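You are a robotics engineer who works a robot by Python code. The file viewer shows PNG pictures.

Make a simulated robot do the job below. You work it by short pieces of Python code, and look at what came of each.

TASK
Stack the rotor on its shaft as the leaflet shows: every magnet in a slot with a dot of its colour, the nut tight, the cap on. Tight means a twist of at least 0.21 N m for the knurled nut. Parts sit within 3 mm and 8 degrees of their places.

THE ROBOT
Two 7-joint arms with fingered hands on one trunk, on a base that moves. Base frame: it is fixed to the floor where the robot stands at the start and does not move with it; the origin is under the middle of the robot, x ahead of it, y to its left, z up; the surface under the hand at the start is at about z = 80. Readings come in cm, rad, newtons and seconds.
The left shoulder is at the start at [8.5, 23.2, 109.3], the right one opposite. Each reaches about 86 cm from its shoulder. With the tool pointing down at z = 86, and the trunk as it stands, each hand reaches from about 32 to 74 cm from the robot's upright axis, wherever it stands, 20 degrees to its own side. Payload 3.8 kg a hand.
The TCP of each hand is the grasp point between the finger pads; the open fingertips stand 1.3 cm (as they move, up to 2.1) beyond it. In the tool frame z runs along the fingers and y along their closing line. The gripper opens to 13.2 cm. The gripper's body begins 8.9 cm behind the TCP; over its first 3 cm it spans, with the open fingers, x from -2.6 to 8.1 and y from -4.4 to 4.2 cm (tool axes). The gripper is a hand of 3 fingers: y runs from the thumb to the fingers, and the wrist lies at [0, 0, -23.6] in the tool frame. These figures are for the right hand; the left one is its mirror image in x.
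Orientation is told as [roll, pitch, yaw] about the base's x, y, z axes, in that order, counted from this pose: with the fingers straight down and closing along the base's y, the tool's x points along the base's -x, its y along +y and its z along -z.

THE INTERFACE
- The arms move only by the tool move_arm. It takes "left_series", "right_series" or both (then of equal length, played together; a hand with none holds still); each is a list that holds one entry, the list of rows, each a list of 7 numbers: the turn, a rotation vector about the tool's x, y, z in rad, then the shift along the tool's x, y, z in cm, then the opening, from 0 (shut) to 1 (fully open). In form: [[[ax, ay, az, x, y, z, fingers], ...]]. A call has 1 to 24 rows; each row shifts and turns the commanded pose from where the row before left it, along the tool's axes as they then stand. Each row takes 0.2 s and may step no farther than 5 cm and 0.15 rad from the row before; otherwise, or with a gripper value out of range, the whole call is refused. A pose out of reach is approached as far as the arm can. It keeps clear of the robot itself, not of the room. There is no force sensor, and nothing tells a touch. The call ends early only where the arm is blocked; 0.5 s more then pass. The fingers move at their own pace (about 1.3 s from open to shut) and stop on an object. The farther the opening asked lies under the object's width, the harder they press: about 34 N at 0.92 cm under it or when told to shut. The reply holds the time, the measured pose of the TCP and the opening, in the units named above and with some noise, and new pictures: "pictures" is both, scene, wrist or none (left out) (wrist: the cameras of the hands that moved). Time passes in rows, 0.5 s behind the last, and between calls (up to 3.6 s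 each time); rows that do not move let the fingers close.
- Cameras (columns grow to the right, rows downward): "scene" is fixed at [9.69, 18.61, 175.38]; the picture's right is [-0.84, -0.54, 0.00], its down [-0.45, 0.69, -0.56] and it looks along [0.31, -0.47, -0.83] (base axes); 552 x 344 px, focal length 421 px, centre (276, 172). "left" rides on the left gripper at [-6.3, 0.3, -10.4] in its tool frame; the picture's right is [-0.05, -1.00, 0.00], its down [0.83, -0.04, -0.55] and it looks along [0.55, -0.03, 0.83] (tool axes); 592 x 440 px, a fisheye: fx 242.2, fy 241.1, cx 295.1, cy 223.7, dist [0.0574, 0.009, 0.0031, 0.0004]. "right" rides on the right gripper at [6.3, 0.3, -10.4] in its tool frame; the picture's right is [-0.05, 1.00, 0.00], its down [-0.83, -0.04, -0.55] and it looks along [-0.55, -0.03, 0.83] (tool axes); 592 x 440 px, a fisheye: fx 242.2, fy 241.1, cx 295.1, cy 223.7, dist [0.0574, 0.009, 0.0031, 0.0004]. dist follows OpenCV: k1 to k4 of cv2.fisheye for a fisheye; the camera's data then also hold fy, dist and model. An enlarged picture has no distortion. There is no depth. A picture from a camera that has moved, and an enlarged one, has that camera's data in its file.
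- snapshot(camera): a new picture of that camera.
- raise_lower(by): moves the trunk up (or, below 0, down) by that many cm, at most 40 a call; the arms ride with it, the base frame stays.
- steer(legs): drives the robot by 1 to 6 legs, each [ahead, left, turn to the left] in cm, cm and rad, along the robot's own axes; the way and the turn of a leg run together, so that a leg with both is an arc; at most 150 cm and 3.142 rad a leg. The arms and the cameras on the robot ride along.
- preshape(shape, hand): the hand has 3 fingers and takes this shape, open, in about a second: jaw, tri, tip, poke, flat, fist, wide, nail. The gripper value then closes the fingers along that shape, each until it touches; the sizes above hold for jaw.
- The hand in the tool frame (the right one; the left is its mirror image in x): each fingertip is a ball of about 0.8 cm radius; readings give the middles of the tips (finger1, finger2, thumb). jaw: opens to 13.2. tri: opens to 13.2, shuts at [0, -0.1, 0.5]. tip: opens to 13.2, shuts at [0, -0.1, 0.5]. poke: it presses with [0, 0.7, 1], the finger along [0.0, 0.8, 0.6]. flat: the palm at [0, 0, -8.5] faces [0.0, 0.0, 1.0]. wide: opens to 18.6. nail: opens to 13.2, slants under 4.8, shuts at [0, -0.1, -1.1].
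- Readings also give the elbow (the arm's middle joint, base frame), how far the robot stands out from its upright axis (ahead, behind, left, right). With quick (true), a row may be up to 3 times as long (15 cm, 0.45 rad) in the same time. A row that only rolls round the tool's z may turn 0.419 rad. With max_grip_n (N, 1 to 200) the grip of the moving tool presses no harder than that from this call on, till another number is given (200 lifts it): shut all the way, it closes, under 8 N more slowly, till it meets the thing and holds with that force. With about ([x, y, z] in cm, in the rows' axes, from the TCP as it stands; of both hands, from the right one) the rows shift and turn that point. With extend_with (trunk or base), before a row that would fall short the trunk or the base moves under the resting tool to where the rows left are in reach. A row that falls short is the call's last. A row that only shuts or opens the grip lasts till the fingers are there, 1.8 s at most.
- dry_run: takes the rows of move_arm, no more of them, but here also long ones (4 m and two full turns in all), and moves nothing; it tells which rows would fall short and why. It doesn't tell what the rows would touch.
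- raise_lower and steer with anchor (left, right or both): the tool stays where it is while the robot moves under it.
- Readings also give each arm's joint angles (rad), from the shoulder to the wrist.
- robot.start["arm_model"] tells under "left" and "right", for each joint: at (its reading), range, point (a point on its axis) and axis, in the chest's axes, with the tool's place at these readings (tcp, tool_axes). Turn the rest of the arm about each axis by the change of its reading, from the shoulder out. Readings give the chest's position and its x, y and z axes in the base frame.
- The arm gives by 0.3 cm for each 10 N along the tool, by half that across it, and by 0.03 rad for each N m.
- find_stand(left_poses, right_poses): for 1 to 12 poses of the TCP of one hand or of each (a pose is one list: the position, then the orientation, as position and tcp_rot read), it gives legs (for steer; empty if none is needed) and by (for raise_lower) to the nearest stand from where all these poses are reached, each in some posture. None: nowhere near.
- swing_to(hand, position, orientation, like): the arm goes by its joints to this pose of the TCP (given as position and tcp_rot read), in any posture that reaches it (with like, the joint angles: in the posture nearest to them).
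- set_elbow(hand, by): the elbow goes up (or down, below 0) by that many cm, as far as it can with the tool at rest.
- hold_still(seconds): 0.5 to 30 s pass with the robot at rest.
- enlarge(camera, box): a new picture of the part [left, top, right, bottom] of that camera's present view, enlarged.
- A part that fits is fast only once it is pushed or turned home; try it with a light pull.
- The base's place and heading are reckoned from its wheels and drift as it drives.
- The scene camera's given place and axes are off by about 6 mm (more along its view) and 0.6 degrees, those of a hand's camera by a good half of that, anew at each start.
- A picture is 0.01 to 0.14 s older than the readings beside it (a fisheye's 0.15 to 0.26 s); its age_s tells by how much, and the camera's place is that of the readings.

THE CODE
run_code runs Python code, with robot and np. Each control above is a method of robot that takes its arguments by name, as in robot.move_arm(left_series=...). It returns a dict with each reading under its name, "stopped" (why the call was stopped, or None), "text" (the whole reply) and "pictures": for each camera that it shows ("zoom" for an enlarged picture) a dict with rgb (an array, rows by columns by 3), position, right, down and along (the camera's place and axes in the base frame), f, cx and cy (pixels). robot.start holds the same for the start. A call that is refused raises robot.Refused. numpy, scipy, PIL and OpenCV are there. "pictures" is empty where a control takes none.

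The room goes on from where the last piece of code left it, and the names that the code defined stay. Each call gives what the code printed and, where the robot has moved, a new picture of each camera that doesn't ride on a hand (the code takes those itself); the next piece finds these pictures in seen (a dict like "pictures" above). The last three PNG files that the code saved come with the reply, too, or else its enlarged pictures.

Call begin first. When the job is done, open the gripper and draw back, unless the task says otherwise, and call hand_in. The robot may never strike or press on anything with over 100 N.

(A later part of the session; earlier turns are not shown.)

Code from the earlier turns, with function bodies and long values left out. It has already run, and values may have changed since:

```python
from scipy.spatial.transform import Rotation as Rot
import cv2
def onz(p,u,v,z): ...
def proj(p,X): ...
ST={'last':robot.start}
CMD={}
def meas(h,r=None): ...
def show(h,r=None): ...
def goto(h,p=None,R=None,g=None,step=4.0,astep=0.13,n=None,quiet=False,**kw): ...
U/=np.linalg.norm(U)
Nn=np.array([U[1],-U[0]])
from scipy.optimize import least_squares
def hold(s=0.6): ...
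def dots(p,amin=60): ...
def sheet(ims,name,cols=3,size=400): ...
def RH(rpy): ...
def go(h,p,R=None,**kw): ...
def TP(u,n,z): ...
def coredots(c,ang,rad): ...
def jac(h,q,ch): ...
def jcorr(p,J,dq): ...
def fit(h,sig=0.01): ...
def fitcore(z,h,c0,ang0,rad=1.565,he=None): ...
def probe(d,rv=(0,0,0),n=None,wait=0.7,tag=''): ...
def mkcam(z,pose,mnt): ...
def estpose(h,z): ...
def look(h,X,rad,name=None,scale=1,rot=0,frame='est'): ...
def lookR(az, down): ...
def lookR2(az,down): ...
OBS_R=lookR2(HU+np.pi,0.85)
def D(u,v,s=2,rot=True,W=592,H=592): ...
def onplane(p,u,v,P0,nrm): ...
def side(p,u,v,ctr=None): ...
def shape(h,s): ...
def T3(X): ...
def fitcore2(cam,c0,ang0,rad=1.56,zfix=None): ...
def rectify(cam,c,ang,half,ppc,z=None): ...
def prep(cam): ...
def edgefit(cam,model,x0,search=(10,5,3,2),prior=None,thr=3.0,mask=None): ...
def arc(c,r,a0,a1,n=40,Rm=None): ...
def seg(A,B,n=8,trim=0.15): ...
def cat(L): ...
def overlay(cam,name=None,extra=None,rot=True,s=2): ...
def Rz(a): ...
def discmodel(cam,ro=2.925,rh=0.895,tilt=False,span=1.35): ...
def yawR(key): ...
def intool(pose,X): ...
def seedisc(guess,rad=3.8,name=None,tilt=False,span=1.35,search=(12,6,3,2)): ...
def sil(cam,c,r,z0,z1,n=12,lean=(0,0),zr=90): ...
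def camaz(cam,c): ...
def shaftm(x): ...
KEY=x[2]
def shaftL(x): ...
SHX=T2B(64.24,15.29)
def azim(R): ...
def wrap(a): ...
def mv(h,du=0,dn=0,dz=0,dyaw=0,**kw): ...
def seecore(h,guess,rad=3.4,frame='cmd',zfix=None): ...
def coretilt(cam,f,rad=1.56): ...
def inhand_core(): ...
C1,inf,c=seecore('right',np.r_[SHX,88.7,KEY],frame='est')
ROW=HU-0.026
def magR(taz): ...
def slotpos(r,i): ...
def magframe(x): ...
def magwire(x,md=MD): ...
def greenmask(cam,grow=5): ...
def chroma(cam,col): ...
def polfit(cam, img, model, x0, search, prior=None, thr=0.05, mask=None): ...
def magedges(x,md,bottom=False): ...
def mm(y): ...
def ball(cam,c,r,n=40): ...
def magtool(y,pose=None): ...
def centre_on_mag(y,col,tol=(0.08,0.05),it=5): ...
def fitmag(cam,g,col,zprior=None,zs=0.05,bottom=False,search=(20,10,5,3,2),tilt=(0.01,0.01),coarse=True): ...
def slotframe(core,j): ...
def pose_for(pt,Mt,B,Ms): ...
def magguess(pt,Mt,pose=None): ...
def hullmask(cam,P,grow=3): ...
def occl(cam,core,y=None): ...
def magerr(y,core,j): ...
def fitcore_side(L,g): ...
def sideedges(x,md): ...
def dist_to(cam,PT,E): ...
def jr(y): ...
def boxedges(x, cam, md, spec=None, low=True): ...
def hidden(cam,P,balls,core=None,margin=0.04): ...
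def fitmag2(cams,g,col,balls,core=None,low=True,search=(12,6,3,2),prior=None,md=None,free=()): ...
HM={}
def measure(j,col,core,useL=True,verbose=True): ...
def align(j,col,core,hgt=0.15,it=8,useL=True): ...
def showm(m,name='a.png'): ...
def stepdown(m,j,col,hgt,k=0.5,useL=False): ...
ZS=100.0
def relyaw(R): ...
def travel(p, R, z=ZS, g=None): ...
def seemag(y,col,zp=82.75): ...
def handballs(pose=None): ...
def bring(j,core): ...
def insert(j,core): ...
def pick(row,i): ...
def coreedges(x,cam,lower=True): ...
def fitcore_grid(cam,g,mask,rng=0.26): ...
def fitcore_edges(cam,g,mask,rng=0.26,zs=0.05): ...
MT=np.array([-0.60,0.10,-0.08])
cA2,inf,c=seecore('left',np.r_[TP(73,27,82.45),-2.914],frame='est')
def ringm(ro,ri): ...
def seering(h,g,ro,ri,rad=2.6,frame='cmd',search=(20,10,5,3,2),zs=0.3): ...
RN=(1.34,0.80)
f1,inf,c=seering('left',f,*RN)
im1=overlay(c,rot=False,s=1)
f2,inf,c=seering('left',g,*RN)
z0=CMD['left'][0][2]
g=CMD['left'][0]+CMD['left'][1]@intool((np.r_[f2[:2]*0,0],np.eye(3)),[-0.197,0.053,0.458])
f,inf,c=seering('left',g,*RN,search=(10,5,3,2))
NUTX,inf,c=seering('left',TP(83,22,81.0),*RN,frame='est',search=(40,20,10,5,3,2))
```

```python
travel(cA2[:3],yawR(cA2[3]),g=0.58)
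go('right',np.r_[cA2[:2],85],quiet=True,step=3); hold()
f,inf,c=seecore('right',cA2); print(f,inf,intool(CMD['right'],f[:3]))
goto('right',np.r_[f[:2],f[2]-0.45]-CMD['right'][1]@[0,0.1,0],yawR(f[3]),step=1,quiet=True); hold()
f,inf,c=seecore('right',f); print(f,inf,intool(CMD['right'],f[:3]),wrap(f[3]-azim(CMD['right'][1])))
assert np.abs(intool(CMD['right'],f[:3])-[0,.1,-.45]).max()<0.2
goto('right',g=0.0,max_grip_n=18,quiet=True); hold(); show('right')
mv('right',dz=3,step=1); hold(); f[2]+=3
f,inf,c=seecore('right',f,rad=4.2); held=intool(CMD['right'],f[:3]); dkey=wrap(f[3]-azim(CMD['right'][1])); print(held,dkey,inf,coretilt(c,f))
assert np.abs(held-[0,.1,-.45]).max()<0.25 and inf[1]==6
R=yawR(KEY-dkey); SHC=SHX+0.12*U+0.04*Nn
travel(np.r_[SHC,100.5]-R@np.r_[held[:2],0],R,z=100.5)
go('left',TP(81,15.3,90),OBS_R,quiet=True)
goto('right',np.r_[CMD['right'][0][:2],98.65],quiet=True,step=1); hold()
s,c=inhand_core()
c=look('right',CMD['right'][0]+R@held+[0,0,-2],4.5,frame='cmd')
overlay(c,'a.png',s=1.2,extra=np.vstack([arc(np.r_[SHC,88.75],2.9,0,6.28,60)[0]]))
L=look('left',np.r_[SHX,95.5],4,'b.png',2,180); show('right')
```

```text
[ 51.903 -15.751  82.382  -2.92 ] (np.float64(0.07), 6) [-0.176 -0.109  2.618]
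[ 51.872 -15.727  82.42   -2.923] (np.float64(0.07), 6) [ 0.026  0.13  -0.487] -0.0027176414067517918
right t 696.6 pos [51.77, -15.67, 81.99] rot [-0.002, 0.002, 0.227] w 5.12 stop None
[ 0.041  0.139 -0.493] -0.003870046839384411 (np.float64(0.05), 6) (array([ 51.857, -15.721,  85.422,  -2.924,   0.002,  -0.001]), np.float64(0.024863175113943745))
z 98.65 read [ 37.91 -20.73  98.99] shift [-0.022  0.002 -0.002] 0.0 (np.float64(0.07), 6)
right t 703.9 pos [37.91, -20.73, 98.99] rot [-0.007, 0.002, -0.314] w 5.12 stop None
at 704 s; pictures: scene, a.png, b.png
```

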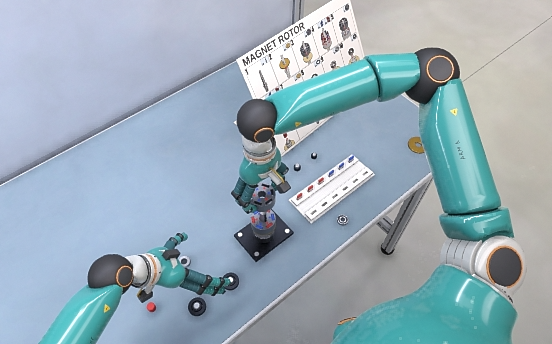

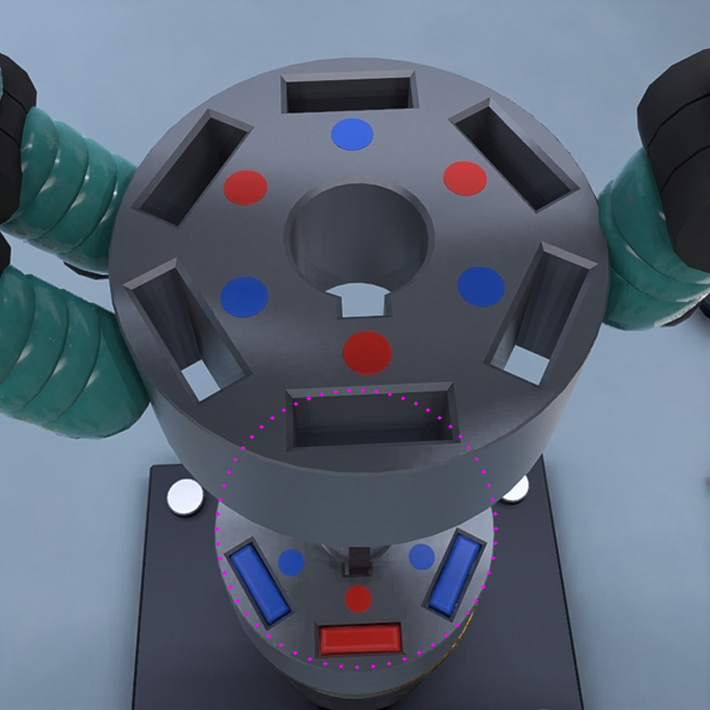

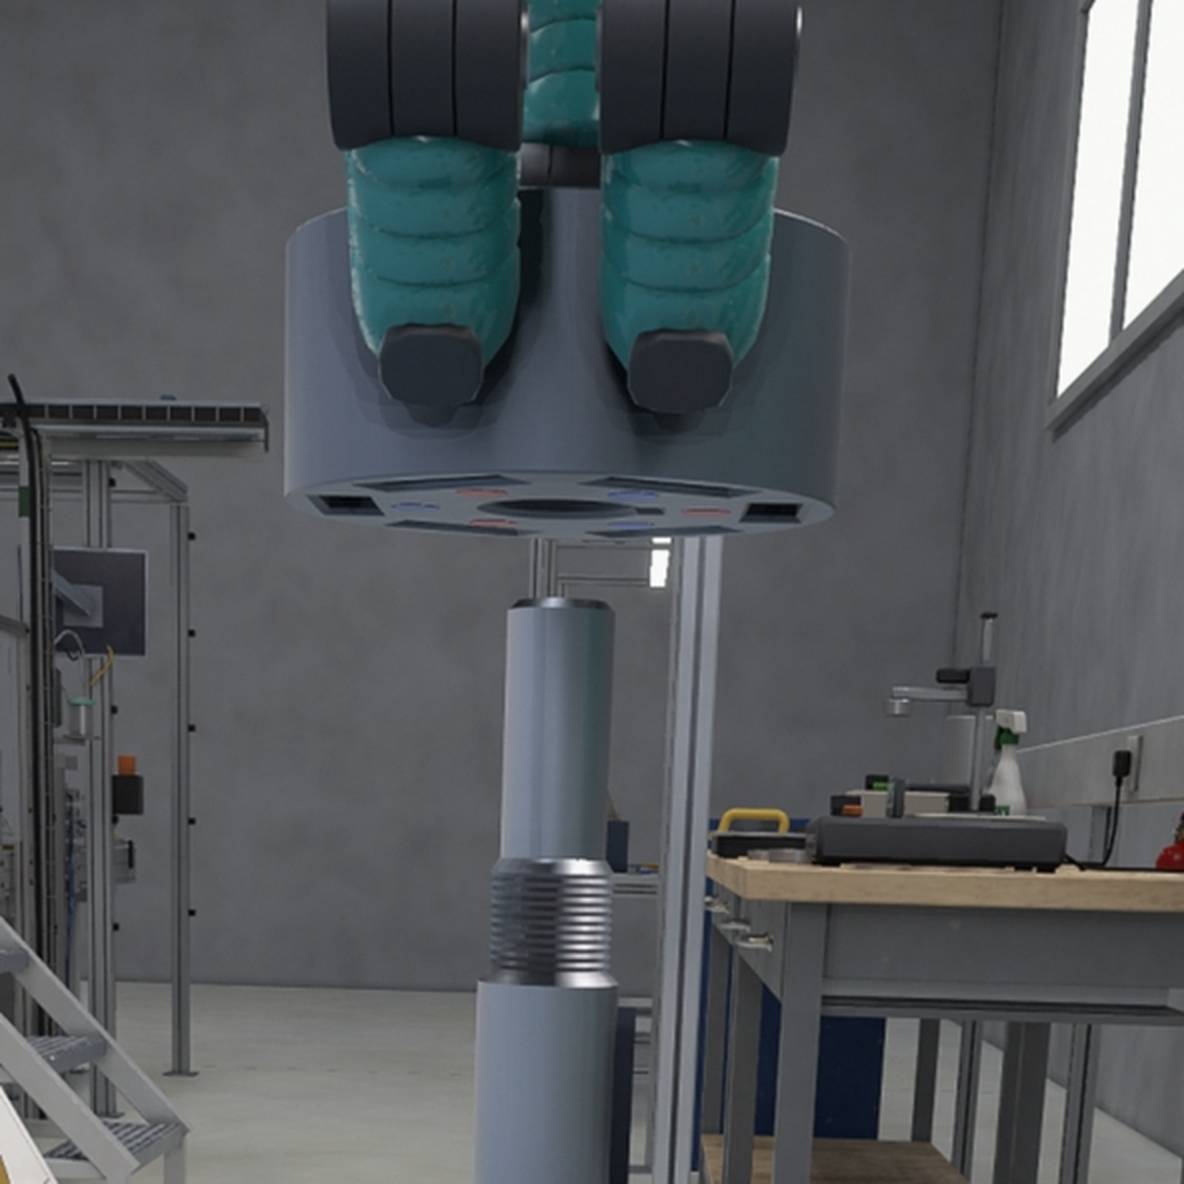

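```python
held=held+s
b=side(L,*D(565,472),SHX+2.92*U); bot=CMD['right'][0][2]-b[1]; print('bottom below TCP',bot)
goto('right',np.r_[CMD['right'][0][:2],92.35+bot],quiet=True,step=0.6); hold()
c=look('right',CMD['right'][0]+R@held,2.4,frame='cmd')
overlay(c,'a.png',s=1.2,extra=np.vstack([arc(np.r_[(CMD['right'][0]+R@held)[:2],95.92-(2.0-bot)],0.585,0,6.28,40)[0]]))
L=look('left',np.r_[SHX,92],3.5,'b.png',1.5,180); show('right')
```

```text
bottom below TCP 1.8515712067895151
right t 706.5 pos [37.84, -20.78, 94.61] rot [-0.007, 0.002, -0.314] w 5.12 stop None
at 706 s; pictures: scene, a.png, b.png
```

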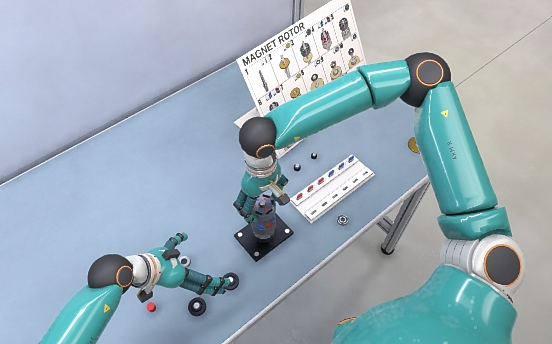

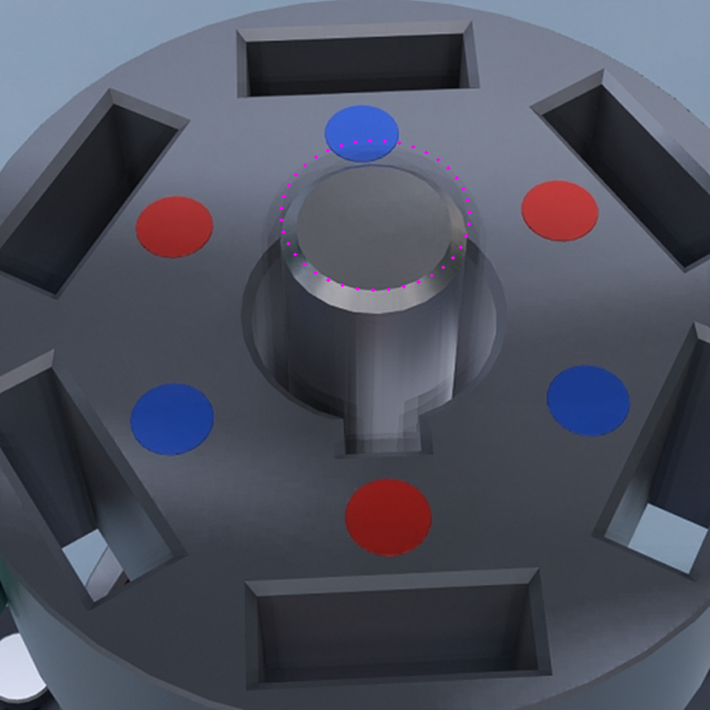

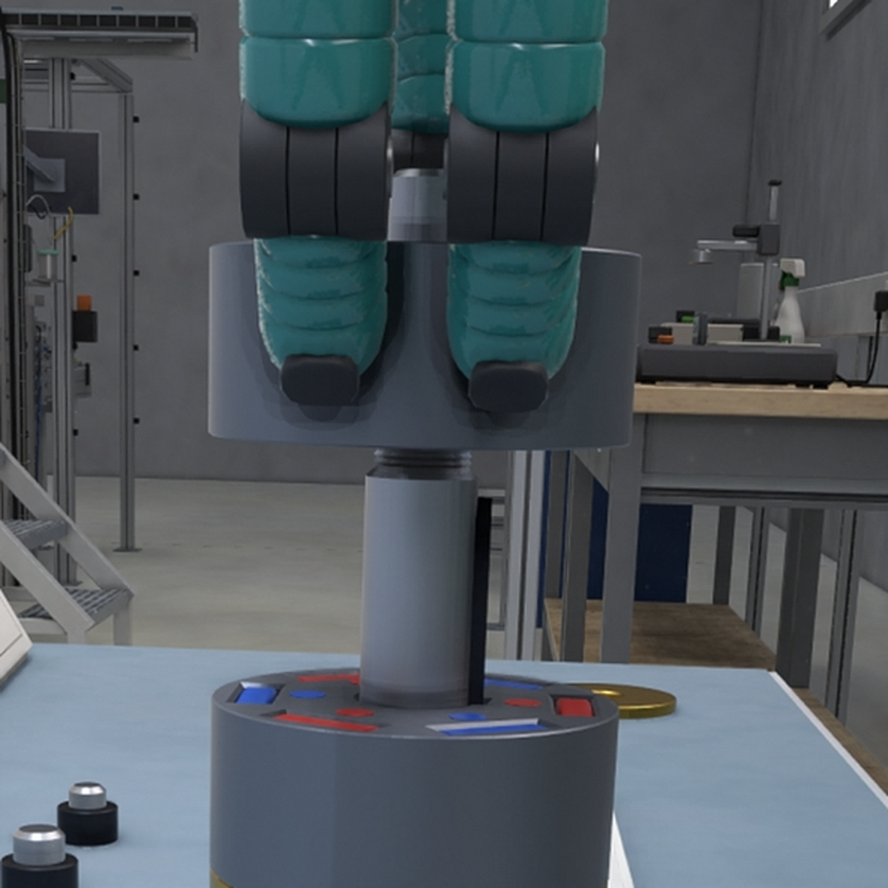

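```python
mv('right',0,-0.02,-1.2,step=0.2); hold(); s,c=inhand_core()
zseat=88.74+bot
while np.abs(s).max()<0.12 and CMD['right'][0][2]>zseat+0.01:
    mv('right',0,0,-min(1.3,CMD['right'][0][2]-zseat),step=0.3); hold(); s,c=inhand_core()
assert np.abs(s).max()<0.15
L0=look('left',np.r_[SHX,89.5],4)
goto('right',g=0.55,quiet=True); mv('right',dz=9,step=2.5); hold()
L=look('left',np.r_[SHX,89.5],4)
C2,inf,c=seecore('right',np.r_[C1[:2],91.25,KEY],frame='est'); print(C2,inf)
sheet([x['rgb'][::-1,::-1] for x in (L0,L,c)],'a.png',3,500)
```

```text
z 93.0 read [ 37.83 -20.86  93.13] shift [ 0.005  0.005 -0.004] -0.001 (np.float64(0.11), 5)
z 91.7 read [ 37.68 -20.67  91.8 ] shift [0.005 0.001 0.004] -0.001 (np.float64(0.1), 5)
z 90.59 read [ 37.65 -20.74  90.73] shift [ 0.392 -0.66   0.239] -0.412 (np.float64(0.0), 1)
Traceback (most recent call last):
  File "code100", line 5, in <module>
    assert np.abs(s).max()<0.15
           ^^^^^^^^^^^^^^^^^^^^
AssertionError
at 712 s; pictures: scene, 1240_zoom.png, 1243_zoom.png, 1246_zoom.png
```

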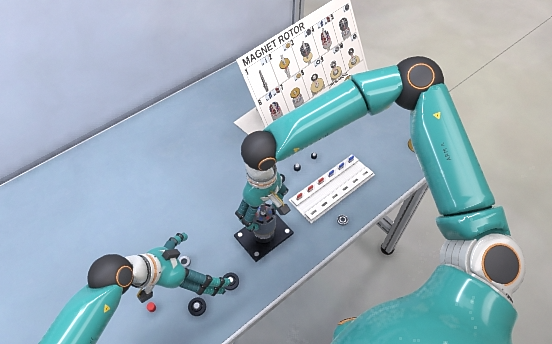

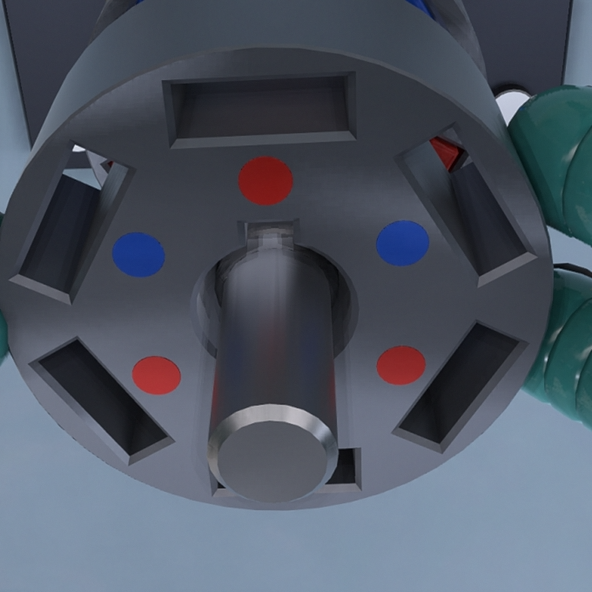

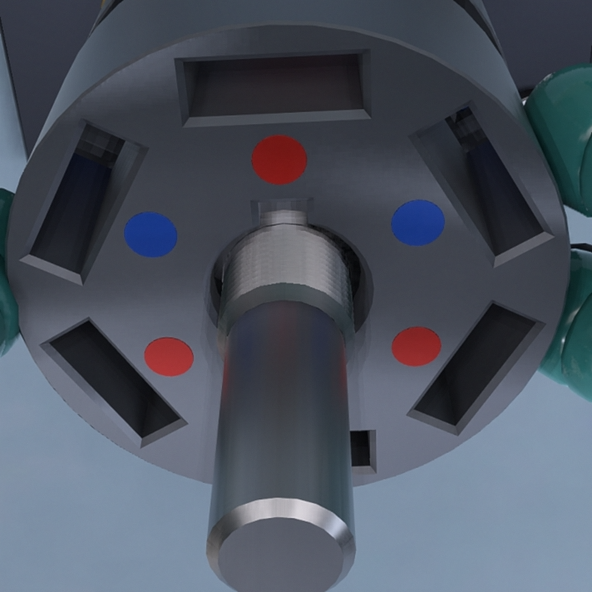

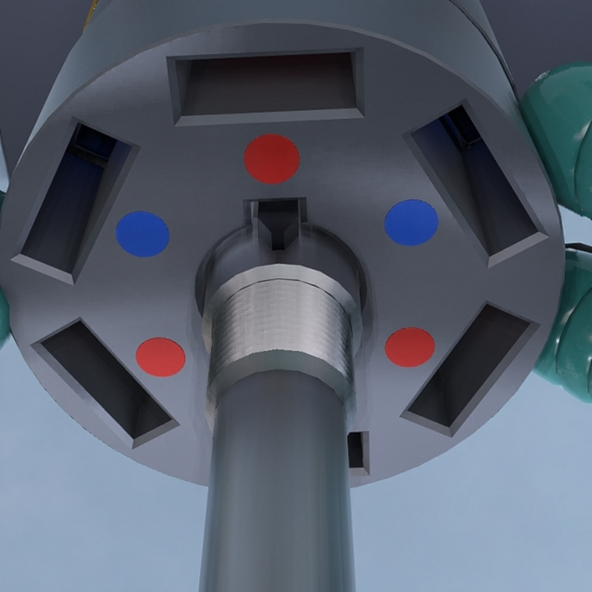

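```python
def fitcore2(cam,c0,ang0,rad=1.56,zfix=None):
    d=dots(cam); W=np.array([onz(cam,a[1],a[2],c0[2]) for a in d]); Dd=coredots(c0,ang0,rad); best=None
    ar=np.array([a[3] for a in d]); exp_=np.array([cv2.contourArea(proj(cam,arc(w,0.27,0,6.28,24)[0]).astype(np.float32)) for w in W])
    good=[k for k in range(len(d)) if 0.78<ar[k]/exp_[k]<1.25]
    for k in good:
        for j in range(6):
            sh=W[k]-Dd[j]
            if (j%2==0)!=(d[k][0]=='r') or np.linalg.norm(sh)>0.9: continue
            use=[]
            for i in good:
                e=np.linalg.norm(Dd-(W[i]-sh),axis=1); jj=e.argmin()
                if e[jj]<0.25 and (jj%2==0)==(d[i][0]=='r'): use.append((jj,d[i][1],d[i][2]))
            if best is None or len(use)>len(best): best=use
    use=np.array(best); J=use[:,0].astype(int)
    s=least_squares(lambda x:(proj(cam,coredots(x[:3],x[3],rad))[J]-use[:,1:]).ravel(),np.r_[c0,ang0])
    return s.x,np.sqrt(np.mean(s.fun**2)),len(J)
s,c=inhand_core(); assert np.abs(s).max()<0.15
L0=look('left',np.r_[SHX,89.5],4)
goto('right',g=0.55,quiet=True); mv('right',dz=9,step=2.5); hold()
L=look('left',np.r_[SHX,89.5],4)
C2,inf,c=seecore('right',np.r_[C1[:2],91.25,KEY],frame='est'); print(C2,inf)
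sheet([x['rgb'][::-1,::-1] for x in (L0,L,c)],'a.png',3,500)
```

```text
z 90.59 read [ 37.65 -20.74  90.73] shift [ 0.007  0.002 -0.001] -0.002 (np.float64(0.19), 5)
[ 37.81  -20.676  91.205   2.823] (np.float64(0.04), 5)
at 715 s; pictures: scene, a.png
```

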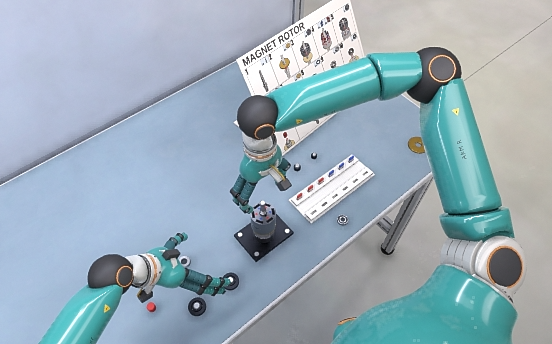

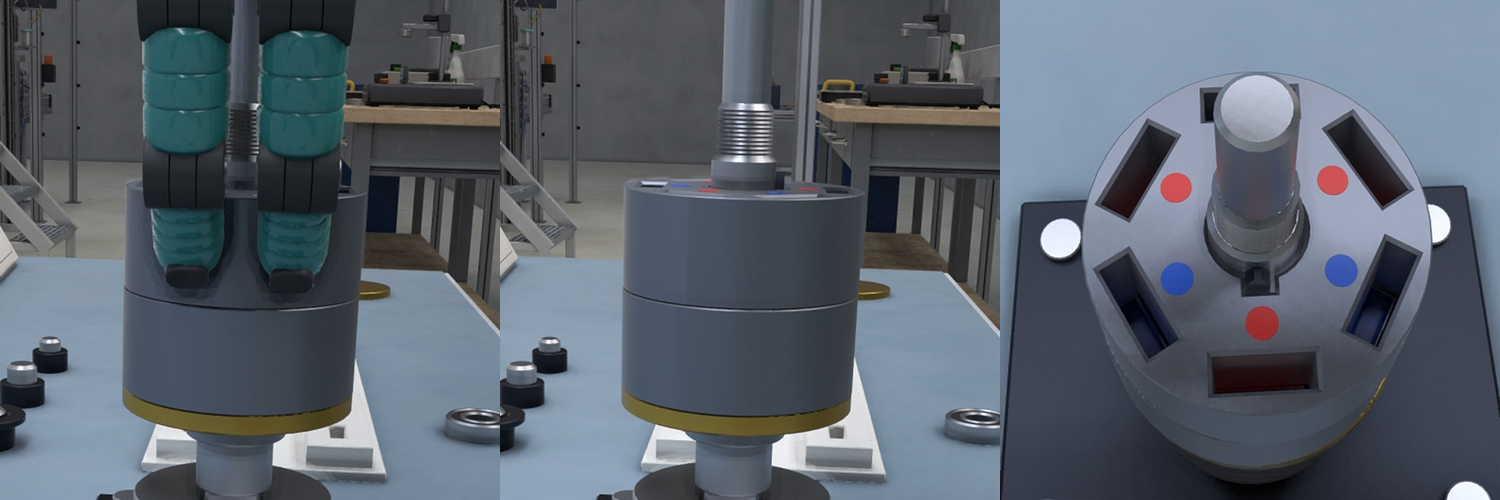

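```python
mv('left',du=2)
C2c=np.r_[37.87,-20.56,91.2,C2[3]]
c2=pick(1,0); bring(0,C2c); c3=insert(0,C2c)
sheet([overlay(c2,s=1),c3['rgb'][::-1,::-1]],'a.png',2,450)
```

```text
hover [ 35.463 -33.803  82.595   1.238   0.005  -0.003] [(109, 103, 0.24)]
  centre [-0.104  0.058  0.031] [(110, 107, 0.12)]
  centre [-0.036  0.009  0.027] [(107, 104, 0.12)]
held [-0.65  0.17 -0.12] [-0.06   0.004  0.049] [(96, 93, 0.12)] w 1.18 2.71
  err t,r,h [-0.142 -0.009  0.913] rot [-0.    -0.004  0.01 ] | shift [-0.005 -0.013 -0.011] [-0.    -0.004  0.003] | [(97, 94, 0.12)] 171 1.7
  err t,r,h [ 0.002 -0.073  0.104] rot [0.006 0.001 0.004] | shift [-0.022 -0.001  0.028] [ 0.007  0.005 -0.006] | [(97, 88, 0.12)] 157 1.62
  err t,r,h [-0.004 -0.076  0.212] rot [0.006 0.    0.005] | shift [ 0.002  0.001 -0.007] [-0.001 -0.     0.001] | [(96, 89, 0.13)] 158 1.68
  err t,r,h [0.055 0.009 0.228] rot [0.003 0.    0.007] | shift [ 0.019  0.001 -0.026] [-0.003 -0.     0.002] | [(98, 87, 0.12)] 160 1.65
  err t,r,h [-0.053  0.095  0.189] rot [-0.007 -0.001  0.01 ] | shift [ 0.057 -0.005 -0.066] [-0.009 -0.001  0.002] | [(95, 85, 0.12)] 137 1.57
  err t,r,h [0.024 0.02  0.153] rot [-0.001 -0.     0.011] | shift [-0.022  0.002  0.023] [ 0.006  0.001 -0.002] | [(97, 85, 0.15)] 153 1.66
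  err t,r,h [ 0.026 -0.024 -0.249] rot [ 0.042 -0.005  0.015] | shift [-0.011 -0.018 -0.009] [ 0.043 -0.005  0.005] | [(80, 77, 0.11)] 132 1.58
  err t,r,h [-0.066  0.013 -0.525] rot [ 0.008 -0.005  0.012] | shift [ 0.026 -0.012 -0.042] [ 0.009 -0.004  0.002] | [(75, 70, 0.12)] 129 1.59
seated colour [0.68 0.55 0.6  0.56 0.55 0.55] above [-0.1   0.56 -0.1 ]
at 746 s; pictures: scene, a.png
```

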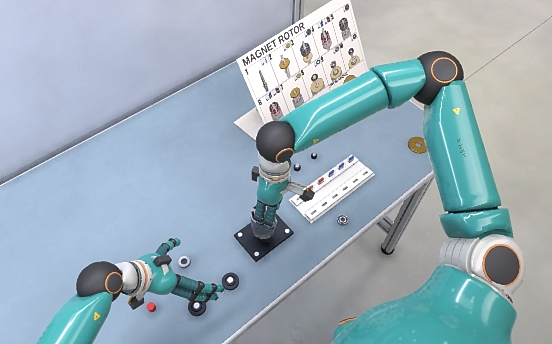

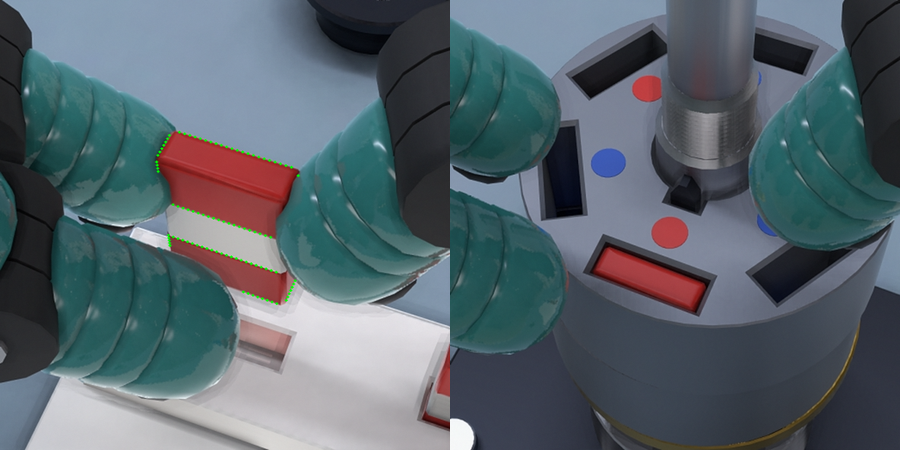

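```python
ims=[]
for i,j in [(1,2),(2,4)]:
    c2=pick(1,i); bring(j,C2c); c3=insert(j,C2c); ims.append(c3['rgb'][::-1,::-1]); sheet(ims,'a.png',2,450)
    S,Ms=slotframe(C2c,j); uv=proj(c3,S+[0,0,1.3]).astype(int); assert chroma(c3,HM['col'])[uv[1]-3:uv[1]+4,uv[0]-3:uv[0]+4].mean()<2
```

```text
hover [ 34.035 -37.326  82.66    1.241  -0.01   -0.004] [(82, 60, 0.12)]
Traceback (most recent call last):
  File "code103", line 3, in <module>
    c2=pick(1,i); bring(j,C2c); c3=insert(j,C2c); ims.append(c3['rgb'][::-1,::-1]); sheet(ims,'a.png',2,450)
  File "code86", line 8, in pick
    if not(inf[0][1]>50 and np.linalg.norm(y[:3]-m0)<0.5): overlay(c,'a.png'); raise RuntimeError('hover fit')
                                                                               ^^^^^^^^^^^^^^^^^^^^^^^^^^^^^^^
RuntimeError: hover fit
at 751 s; pictures: scene, a.png
```

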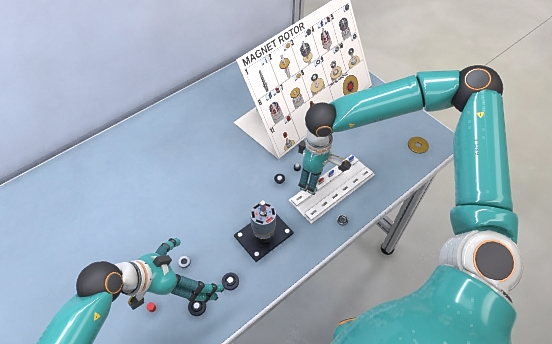

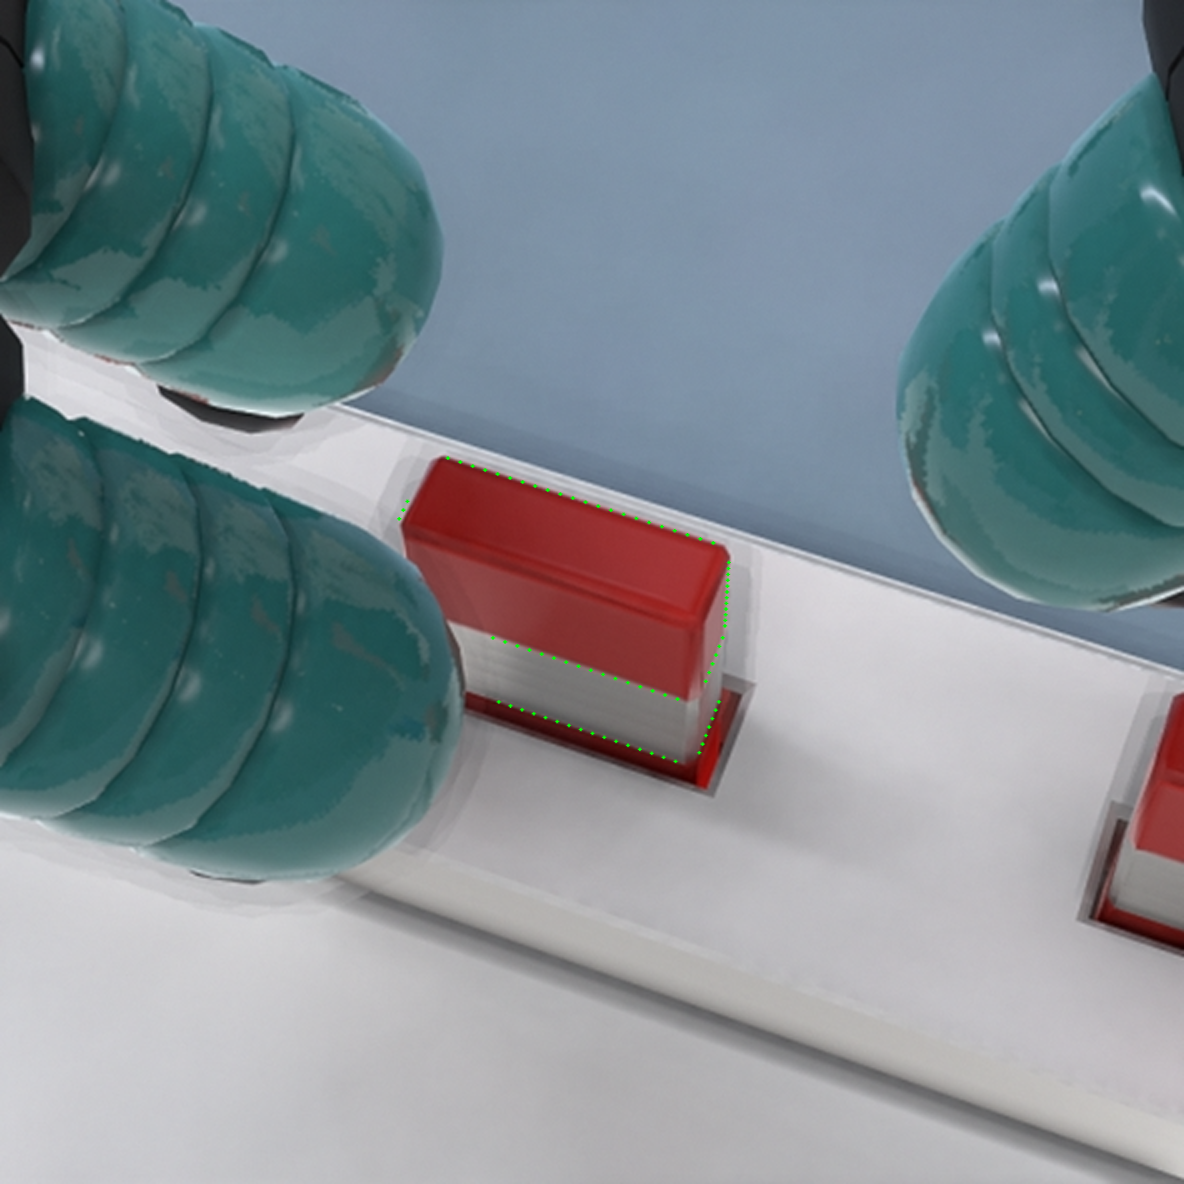

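```python
print(CMD['right'][0],meas('right')[0],ST['last']['chest position'],ST['last']['robot x, y, heading'],ST['last']['right_joint angles'])
def pick(row,i):
    col='r' if i<3 else 'b'; m0=slotpos(row,i)+[0,0,0.08]; R=magR(ROW)
    if np.linalg.norm(CMD['right'][0]-(m0-R@MT+[0,0,1.9]))>1: travel(m0-R@MT,R,g=0.145)
    go('right',m0-R@MT+[0,0,1.9],quiet=True,step=3); hold()
    y=np.r_[m0,ROW]
    for k in range(3):
        y0=y[:3].copy(); y,inf,c=seemag(y[:4],col,82.7); print('hover',y,inf)
        if not(inf[0][1]>40 and np.linalg.norm(y[:3]-m0)<0.9): overlay(c,'a.png'); raise RuntimeError('hover fit')
        if np.linalg.norm(y[:2]-y0[:2])<0.25 and inf[0][1]>80: break
        goto('right',y[:3]-R@MT+[0,0,1.9],quiet=True); hold()
    R=magR(ROW+np.clip(y[3]-ROW,-0.02,0.02)); td=magframe(y[:4])[:,0]
    goto('right',y[:3]-R@MT+0.08*td+[0,0,1.2],R,quiet=True,step=1); mv('right',dz=-1.2,step=0.5); hold()
    for k in range(7):
        y,inf,c=seemag(y,col,y[2]); p,R=CMD['right']; e=y[:3]-(p+R@MT); M=magframe(y[:4]); et=M.T@e
        print('  centre',et,inf)
        if not(inf[0][1]>45 and np.abs(et).max()<0.35): overlay(c,'a.png'); raise RuntimeError('centre fit')
        if (abs(et[0])<0.07 and abs(et[1])<0.07 and abs(et[2])<0.11) or k==6: break
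        goto('right',p+e*(0.7 if k else 0.9),quiet=True); hold()
    goto('right',g=0.07,max_grip_n=6,quiet=True); hold(1.5)
    mv('right',dz=2.5,step=0.4); hold(1.5)
    g=y.copy(); g[2]+=2.5; c=look('right',g[:3]+[0,0,-1.0],2.2,frame='cmd')
    y,inf=fitmag2([c],g,col,handballs(),search=(16,8,4,2,2),prior=lambda y:[(y[2]-g[2])/0.1,y[4]/0.1])
    HM.update(zip(('pt','Mt'),magtool(y))); HM['col']=col; ft=ST['last']['right_fingertips']
    print('held',HM['pt'],y[3:]-[ROW,0,0],inf,'w',ST['last']['right_width'],ft[1][1]-ft[2][1])
    if not(inf[0][1]>65 and ft[1][1]-ft[2][1]>2.45 and np.abs(HM['pt']-MT).max()<0.35): overlay(c,'a.png'); raise RuntimeError('held fit')
    return c
c2=pick(1,1); bring(2,C2c); c3=insert(2,C2c)
sheet([overlay(c2,s=1),c3['rgb'][::-1,::-1]],'a.png',2,450)
```

```text
[ 33.747 -37.88   84.55 ] [ 33.79 -38.19  84.88] [-1.18, -0.46, 107.15] [-5.04, 0.56, -0.299] [2.281, 1.389, -1.906, 1.934, -1.332, 1.216, 2.103]
hover [ 34.039 -37.318  82.598   1.241  -0.008  -0.004] [(83, 60, 0.14)]
hover [ 34.147 -37.419  82.516   1.24    0.006  -0.006] [(110, 100, 0.13)]
  centre [ 0.088  0.078 -0.087] [(111, 105, 0.12)]
  centre [-0.01  -0.047  0.037] [(108, 104, 0.12)]
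held [-0.679  0.129 -0.151] [-0.018  0.019  0.053] [(100, 97, 0.12)] w 1.19 2.74
  err t,r,h [-0.069  0.012  1.079] rot [ 0.002 -0.003  0.008] | shift [ 0.012 -0.009 -0.024] [ 0.002 -0.003  0.003] | [(100, 93, 0.12)] 193 1.69
  err t,r,h [-0.055 -0.014  0.107] rot [ 0.001 -0.001  0.002] | shift [ 0.035  0.001 -0.054] [-0.001  0.003 -0.003] | [(101, 83, 0.23)] 171 1.55
  err t,r,h [0.021 0.027 0.226] rot [-0.003 -0.002  0.006] | shift [ 0.012 -0.002 -0.011] [-0.004 -0.001  0.002] | [(94, 84, 0.11)] 164 1.53
  err t,r,h [ 0.033  0.041 -0.279] rot [-0.038 -0.017  0.011] | shift [0.003 0.003 0.013] [-0.035 -0.015  0.006] | [(83, 79, 0.12)] 150 1.5
  err t,r,h [ 0.042  0.036 -0.574] rot [-0.037 -0.023  0.017] | shift [ 0.    -0.003  0.024] [-0.034 -0.022  0.011] | [(79, 71, 0.13)] 168 1.54
seated colour [0.6  0.58 0.56 0.55 0.53 0.53] above [-0.07  0.56 -0.06]
at 780 s; pictures: scene, a.png
```

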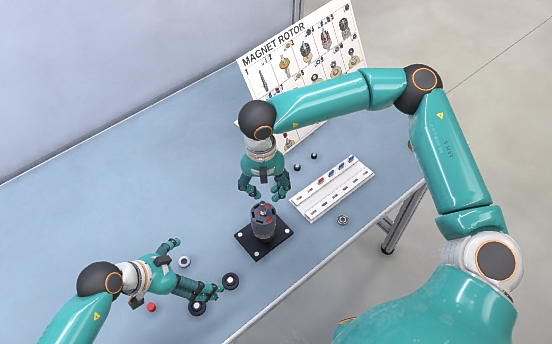

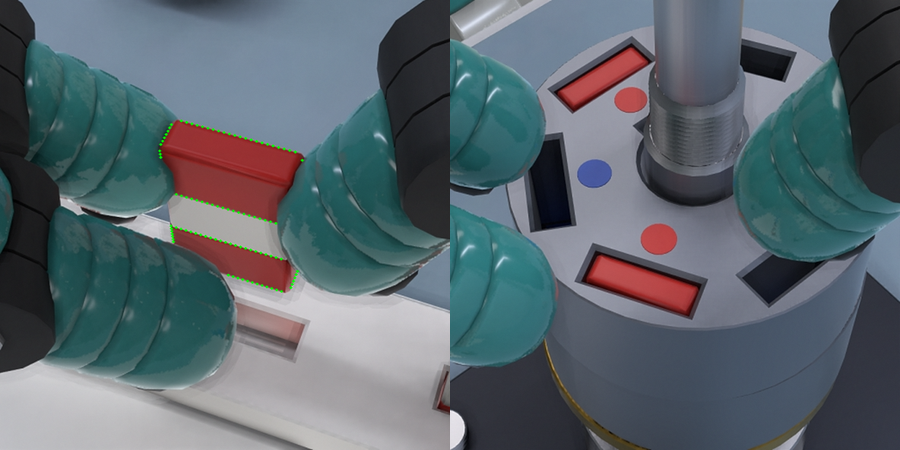

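```python
def resync(h):
    hold(0.6); pm,Rm=meas(h); p,R=CMD[h]; e=pm-p; ea=Rot.from_matrix(Rm@R.T).as_rotvec()
    if np.linalg.norm(e)>0.2: p=p+0.8*e
    if np.linalg.norm(ea)>0.008: R=Rot.from_rotvec(0.8*ea).as_matrix()@R
    CMD[h]=(p,R); return e,ea
_travel=travel
def travel(p,R,z=ZS,g=None):
    _travel(p,R,z,g); e,ea=resync('right'); goto('right',np.r_[p[:2],z],R,quiet=True)
ims=[]
for i,j in [(2,4),(3,1)]:
    c2=pick(1,i); bring(j,C2c); c3=insert(j,C2c); ims.append(c3['rgb'][::-1,::-1]); sheet(ims,'a.png',2,450)
```

```text
hover [ 32.729 -41.005  82.698   1.241   0.011   0.003] [(98, 94, 0.16)]
hover [ 32.708 -41.022  82.677   1.24    0.014   0.004] [(110, 105, 0.12)]
  centre [-0.153 -0.036  0.031] [(108, 103, 0.12)]
  centre [-0.011 -0.016  0.036] [(111, 104, 0.12)]
held [-0.661  0.113 -0.119] [-0.059  0.007  0.056] [(107, 104, 0.13)] w 1.25 2.7
  err t,r,h [ 0.264 -0.055  0.718] rot [ 0.006 -0.002  0.009] | shift [-0.01  -0.007 -0.006] [ 0.006 -0.002  0.006] | [(106, 98, 0.15)] 179 1.78
  err t,r,h [0.015 0.105 0.147] rot [ 0.019  0.006 -0.002] | shift [ 0.006 -0.001 -0.016] [ 0.013  0.008 -0.007] | [(105, 81, 0.26)] 155 1.57
  err t,r,h [-0.045 -0.053  0.169] rot [-0.003 -0.003  0.004] | shift [-0.003  0.002  0.002] [-0.003 -0.003  0.002] | [(106, 90, 0.25)] 183 1.62
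  err t,r,h [-0.036 -0.062  0.16 ] rot [-0.002 -0.003  0.002] | shift [-0.004  0.     0.006] [ 0.  0. -0.] | [(106, 91, 0.26)] 183 1.6
  err t,r,h [-0.041  0.057  0.075] rot [-0.001 -0.001  0.004] | shift [ 0.018 -0.001 -0.027] [0.001 0.002 0.   ] | [(105, 78, 0.29)] 158 1.56
  err t,r,h [ 0.056 -0.081  0.158] rot [-0.003 -0.003  0.004] | shift [-0.015  0.001  0.023] [-0.002 -0.002  0.   ] | [(106, 92, 0.25)] 189 1.71
  err t,r,h [-0.032  0.066  0.178] rot [-0.001 -0.001  0.   ] | shift [ 0.007 -0.006 -0.002] [ 0.002  0.002 -0.001] | [(105, 85, 0.25)] 160 1.58
  err t,r,h [ 0.033 -0.02   0.167] rot [-0.001 -0.002  0.004] | shift [-0.005  0.002  0.003] [-0.    -0.001  0.003] | [(105, 79, 0.25)] 182 1.67
  err t,r,h [ 0.053 -0.059 -0.295] rot [-0.018 -0.024  0.024] | shift [ 0.067 -0.008 -0.077] [-0.017 -0.021  0.016] | [(85, 80, 0.14)] 158 1.55
  err t,r,h [ 0.043 -0.04  -0.619] rot [ 0.007 -0.03   0.029] | shift [ 0.082 -0.015 -0.111] [ 0.008 -0.028  0.019] | [(77, 75, 0.13)] 131 1.48
seated colour [0.65 0.65 0.56 0.55 0.53 0.54] above [-0.09  0.57 -0.09]
hover [ 31.706 -44.888  82.825   1.238   0.019   0.011] [(103, 100, 0.12)]
  centre [-0.046  0.069  0.069] [(111, 103, 0.12)]
held [-0.552  0.131 -0.08 ] [-0.055 -0.001  0.055] [(102, 96, 0.13)] w 1.01 2.7199999999999998
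  err t,r,h [-0.064 -0.084  0.751] rot [-0.009  0.007  0.018] | shift [ 0.019  0.009 -0.027] [-0.009  0.007  0.022] | [(100, 92, 0.12)] 185 1.57
  err t,r,h [ 0.019 -0.099  0.127] rot [-0.002 -0.015  0.009] | shift [ 0.016 -0.05   0.011] [-0.002 -0.015  0.004] | [(105, 89, 0.13)] 170 1.6
  err t,r,h [-0.033  0.022  0.209] rot [-0.01  -0.01   0.013] | shift [ 0.037 -0.045 -0.043] [-0.01  -0.01   0.015] | [(93, 79, 0.14)] 178 1.59
  err t,r,h [-0.013 -0.004 -0.346] rot [0.01  0.    0.018] | shift [-0.071  0.014  0.111] [0.02  0.01  0.007] | [(92, 83, 0.14)] 175 1.6
  err t,r,h [ 0.039  0.038 -0.574] rot [-0.007 -0.013  0.019] | shift [-0.013  0.048  0.013] [ 0.002 -0.003  0.008] | [(81, 70, 0.05)] 155 1.54
seated colour [0.53 0.51 0.54 0.53 0.48 0.49] above [0.13 0.59 0.13]
at 864 s; pictures: scene, a.png
```

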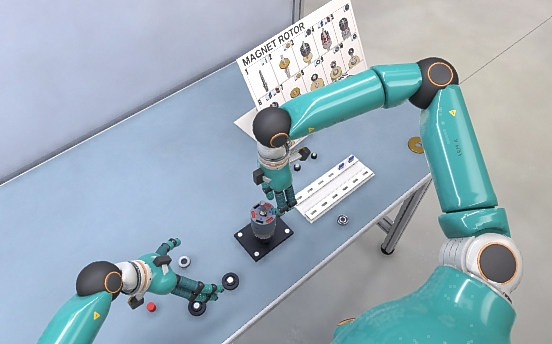

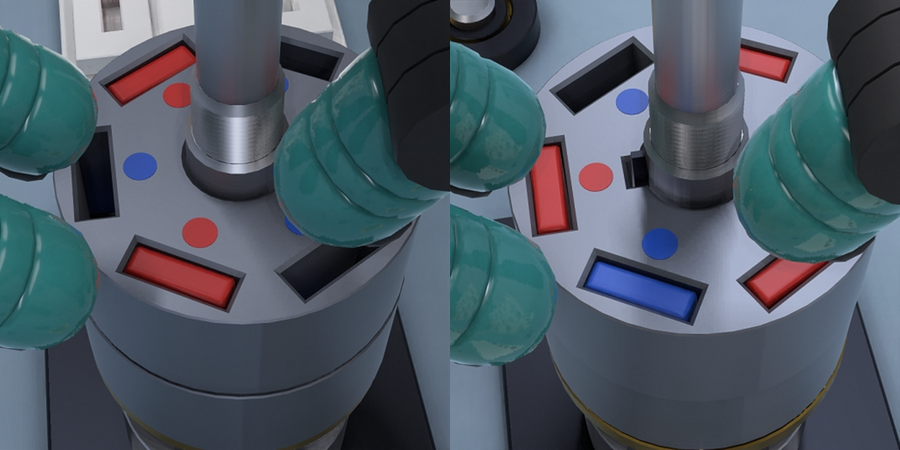

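```python
ims=[]
for i,j in [(4,3),(5,5)]:
    c2=pick(1,i); bring(j,C2c); c3=insert(j,C2c); ims.append(c3['rgb'][::-1,::-1]); sheet(ims,'a.png',2,450)
travel(TP(64.2,20,101),RH((0,0,0.05)),z=101,g=0.6); hold()
f,inf,c=seecore('right',C2c,rad=3.3,frame='est'); print(f,inf)
L=look('left',C2c[:3]+[0,0,-1.5],4.2)
sheet([c['rgb'][::-1,::-1],L['rgb'][::-1,::-1]],'b.png',2,592)
```

```text
hover [ 30.457 -48.436  82.74    1.236   0.016   0.003] [(102, 98, 0.13)]
hover [ 30.449 -48.492  82.751   1.236   0.017   0.003] [(99, 97, 0.12)]
  centre [-0.106 -0.04   0.104] [(111, 102, 0.13)]
  centre [0.02  0.098 0.019] [(111, 104, 0.12)]
  centre [-0.054  0.016  0.007] [(111, 101, 0.12)]
held [-0.636  0.056 -0.035] [-0.016  0.021  0.037] [(108, 100, 0.11)] w 0.91 2.83
  err t,r,h [ 0.025 -0.063  0.673] rot [ 0.021 -0.031  0.011] | shift [-0.031 -0.02   0.067] [ 0.021 -0.031  0.012] | [(126, 93, 0.26)] 209 1.67
  err t,r,h [-0.076  0.032  0.299] rot [ 0.002  0.001 -0.007] | shift [ 0.001  0.003 -0.009] [ 0.002  0.001 -0.002] | [(126, 92, 0.28)] 171 1.6
  err t,r,h [ 0.016 -0.009  0.113] rot [-0.    -0.002 -0.004] | shift [ 0.024 -0.004 -0.028] [-0.002 -0.003  0.003] | [(124, 87, 0.23)] 185 1.6
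  err t,r,h [ 0.042  0.029 -0.199] rot [-0.027 -0.003 -0.003] | shift [ 0.046  0.003 -0.04 ] [-0.027 -0.001  0.002] | [(90, 82, 0.15)] 169 1.52
  err t,r,h [ 0.019 -0.013 -0.747] rot [-0.022 -0.026  0.006] | shift [ 0.096 -0.004 -0.113] [-0.022 -0.023  0.01 ] | [(81, 73, 0.12)] 144 1.52
seated colour [0.52 0.58 0.53 0.58 0.53 0.56] above [0.11 0.52 0.09]
hover [ 29.404 -52.066  82.798   1.237   0.016   0.008] [(99, 96, 0.13)]
  centre [-0.02   0.015  0.108] [(111, 104, 0.12)]
held [-0.638  0.135 -0.185] [-0.059  0.     0.05 ] [(97, 91, 0.13)] w 1.23 2.77
  err t,r,h [-0.005  0.096  0.695] rot [-0.006 -0.011  0.017] | shift [ 0.053 -0.018 -0.075] [-0.006 -0.011  0.012] | [(97, 87, 0.12)] 169 1.63
  err t,r,h [0.053 0.092 0.262] rot [-0.003  0.005  0.001] | shift [ 0.04   0.001 -0.056] [-0.003  0.005 -0.001] | [(95, 83, 0.19)] 157 1.62
  err t,r,h [-0.017 -0.035  0.154] rot [-0.     0.005  0.   ] | shift [-0.007 -0.004  0.014] [ 0.002  0.    -0.   ] | [(93, 79, 0.17)] 165 1.54
  err t,r,h [-0.     0.015 -0.253] rot [ 0.045  0.004 -0.001] | shift [-0.02  -0.007 -0.008] [ 0.045 -0.001 -0.001] | [(82, 69, 0.13)] 155 1.54
  err t,r,h [-0.216  0.099 -0.255] rot [ 0.084  0.097 -0.055] | shift [ 0.038  0.01  -0.137] [ 0.084  0.092 -0.056] | [(78, 76, 0.13)] 144 1.57
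Traceback (most recent call last):
  File "code106", line 3, in <module>
    c2=pick(1,i); bring(j,C2c); c3=insert(j,C2c); ims.append(c3['rgb'][::-1,::-1]); sheet(ims,'a.png',2,450)
                                   ~~~~~~^^^^^^^
  File "code84", line 9, in insert
    if not(abs(m['sh']).max()<0.2 and m['e'][2]<-0.4): showm(m); raise RuntimeError('caught deep')
                                                                 ^^^^^^^^^^^^^^^^^^^^^^^^^^^^^^^^^
RuntimeError: caught deep
at 940 s; pictures: scene, a.png
```

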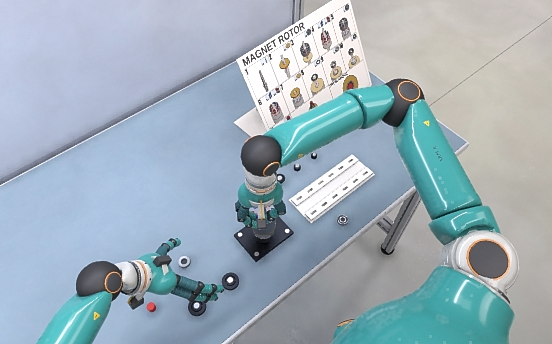

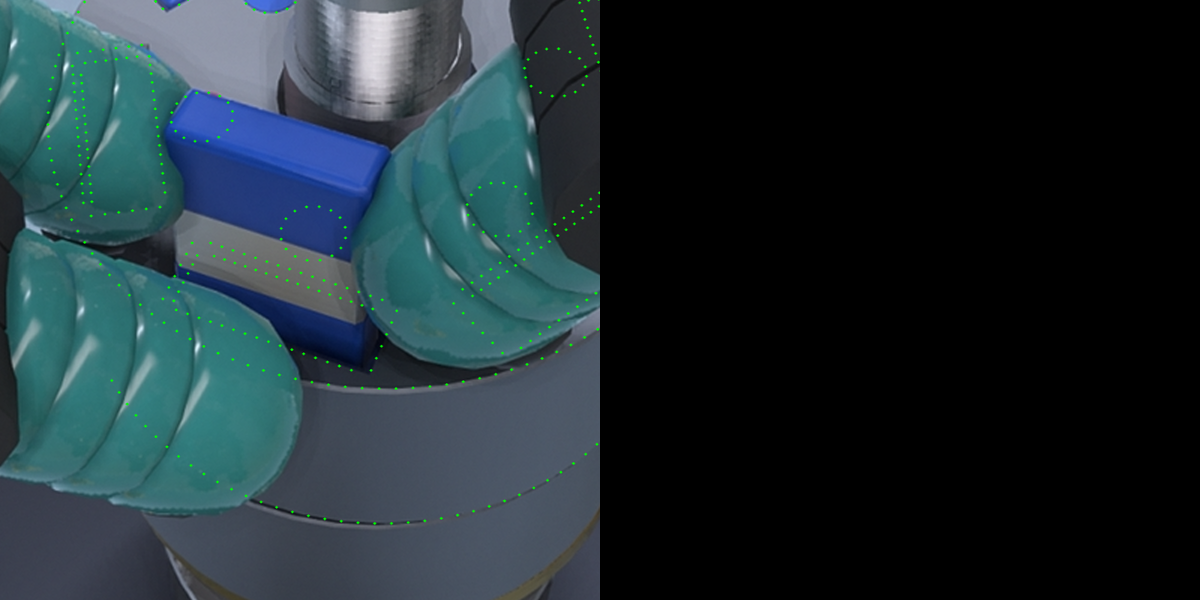

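```python
hold(); S,Ms=slotframe(C2c,5); print(HM['pt'])
L=look('left',S+[0,0,0.8],2.2,'a.png',1.5,180)
c=look('right',S+[0,0,0.6],1.8,'b.png',1.5,180,frame='cmd')
```

```text
[-0.552  0.114 -0.302]
at 941 s; pictures: scene, a.png, b.png
```

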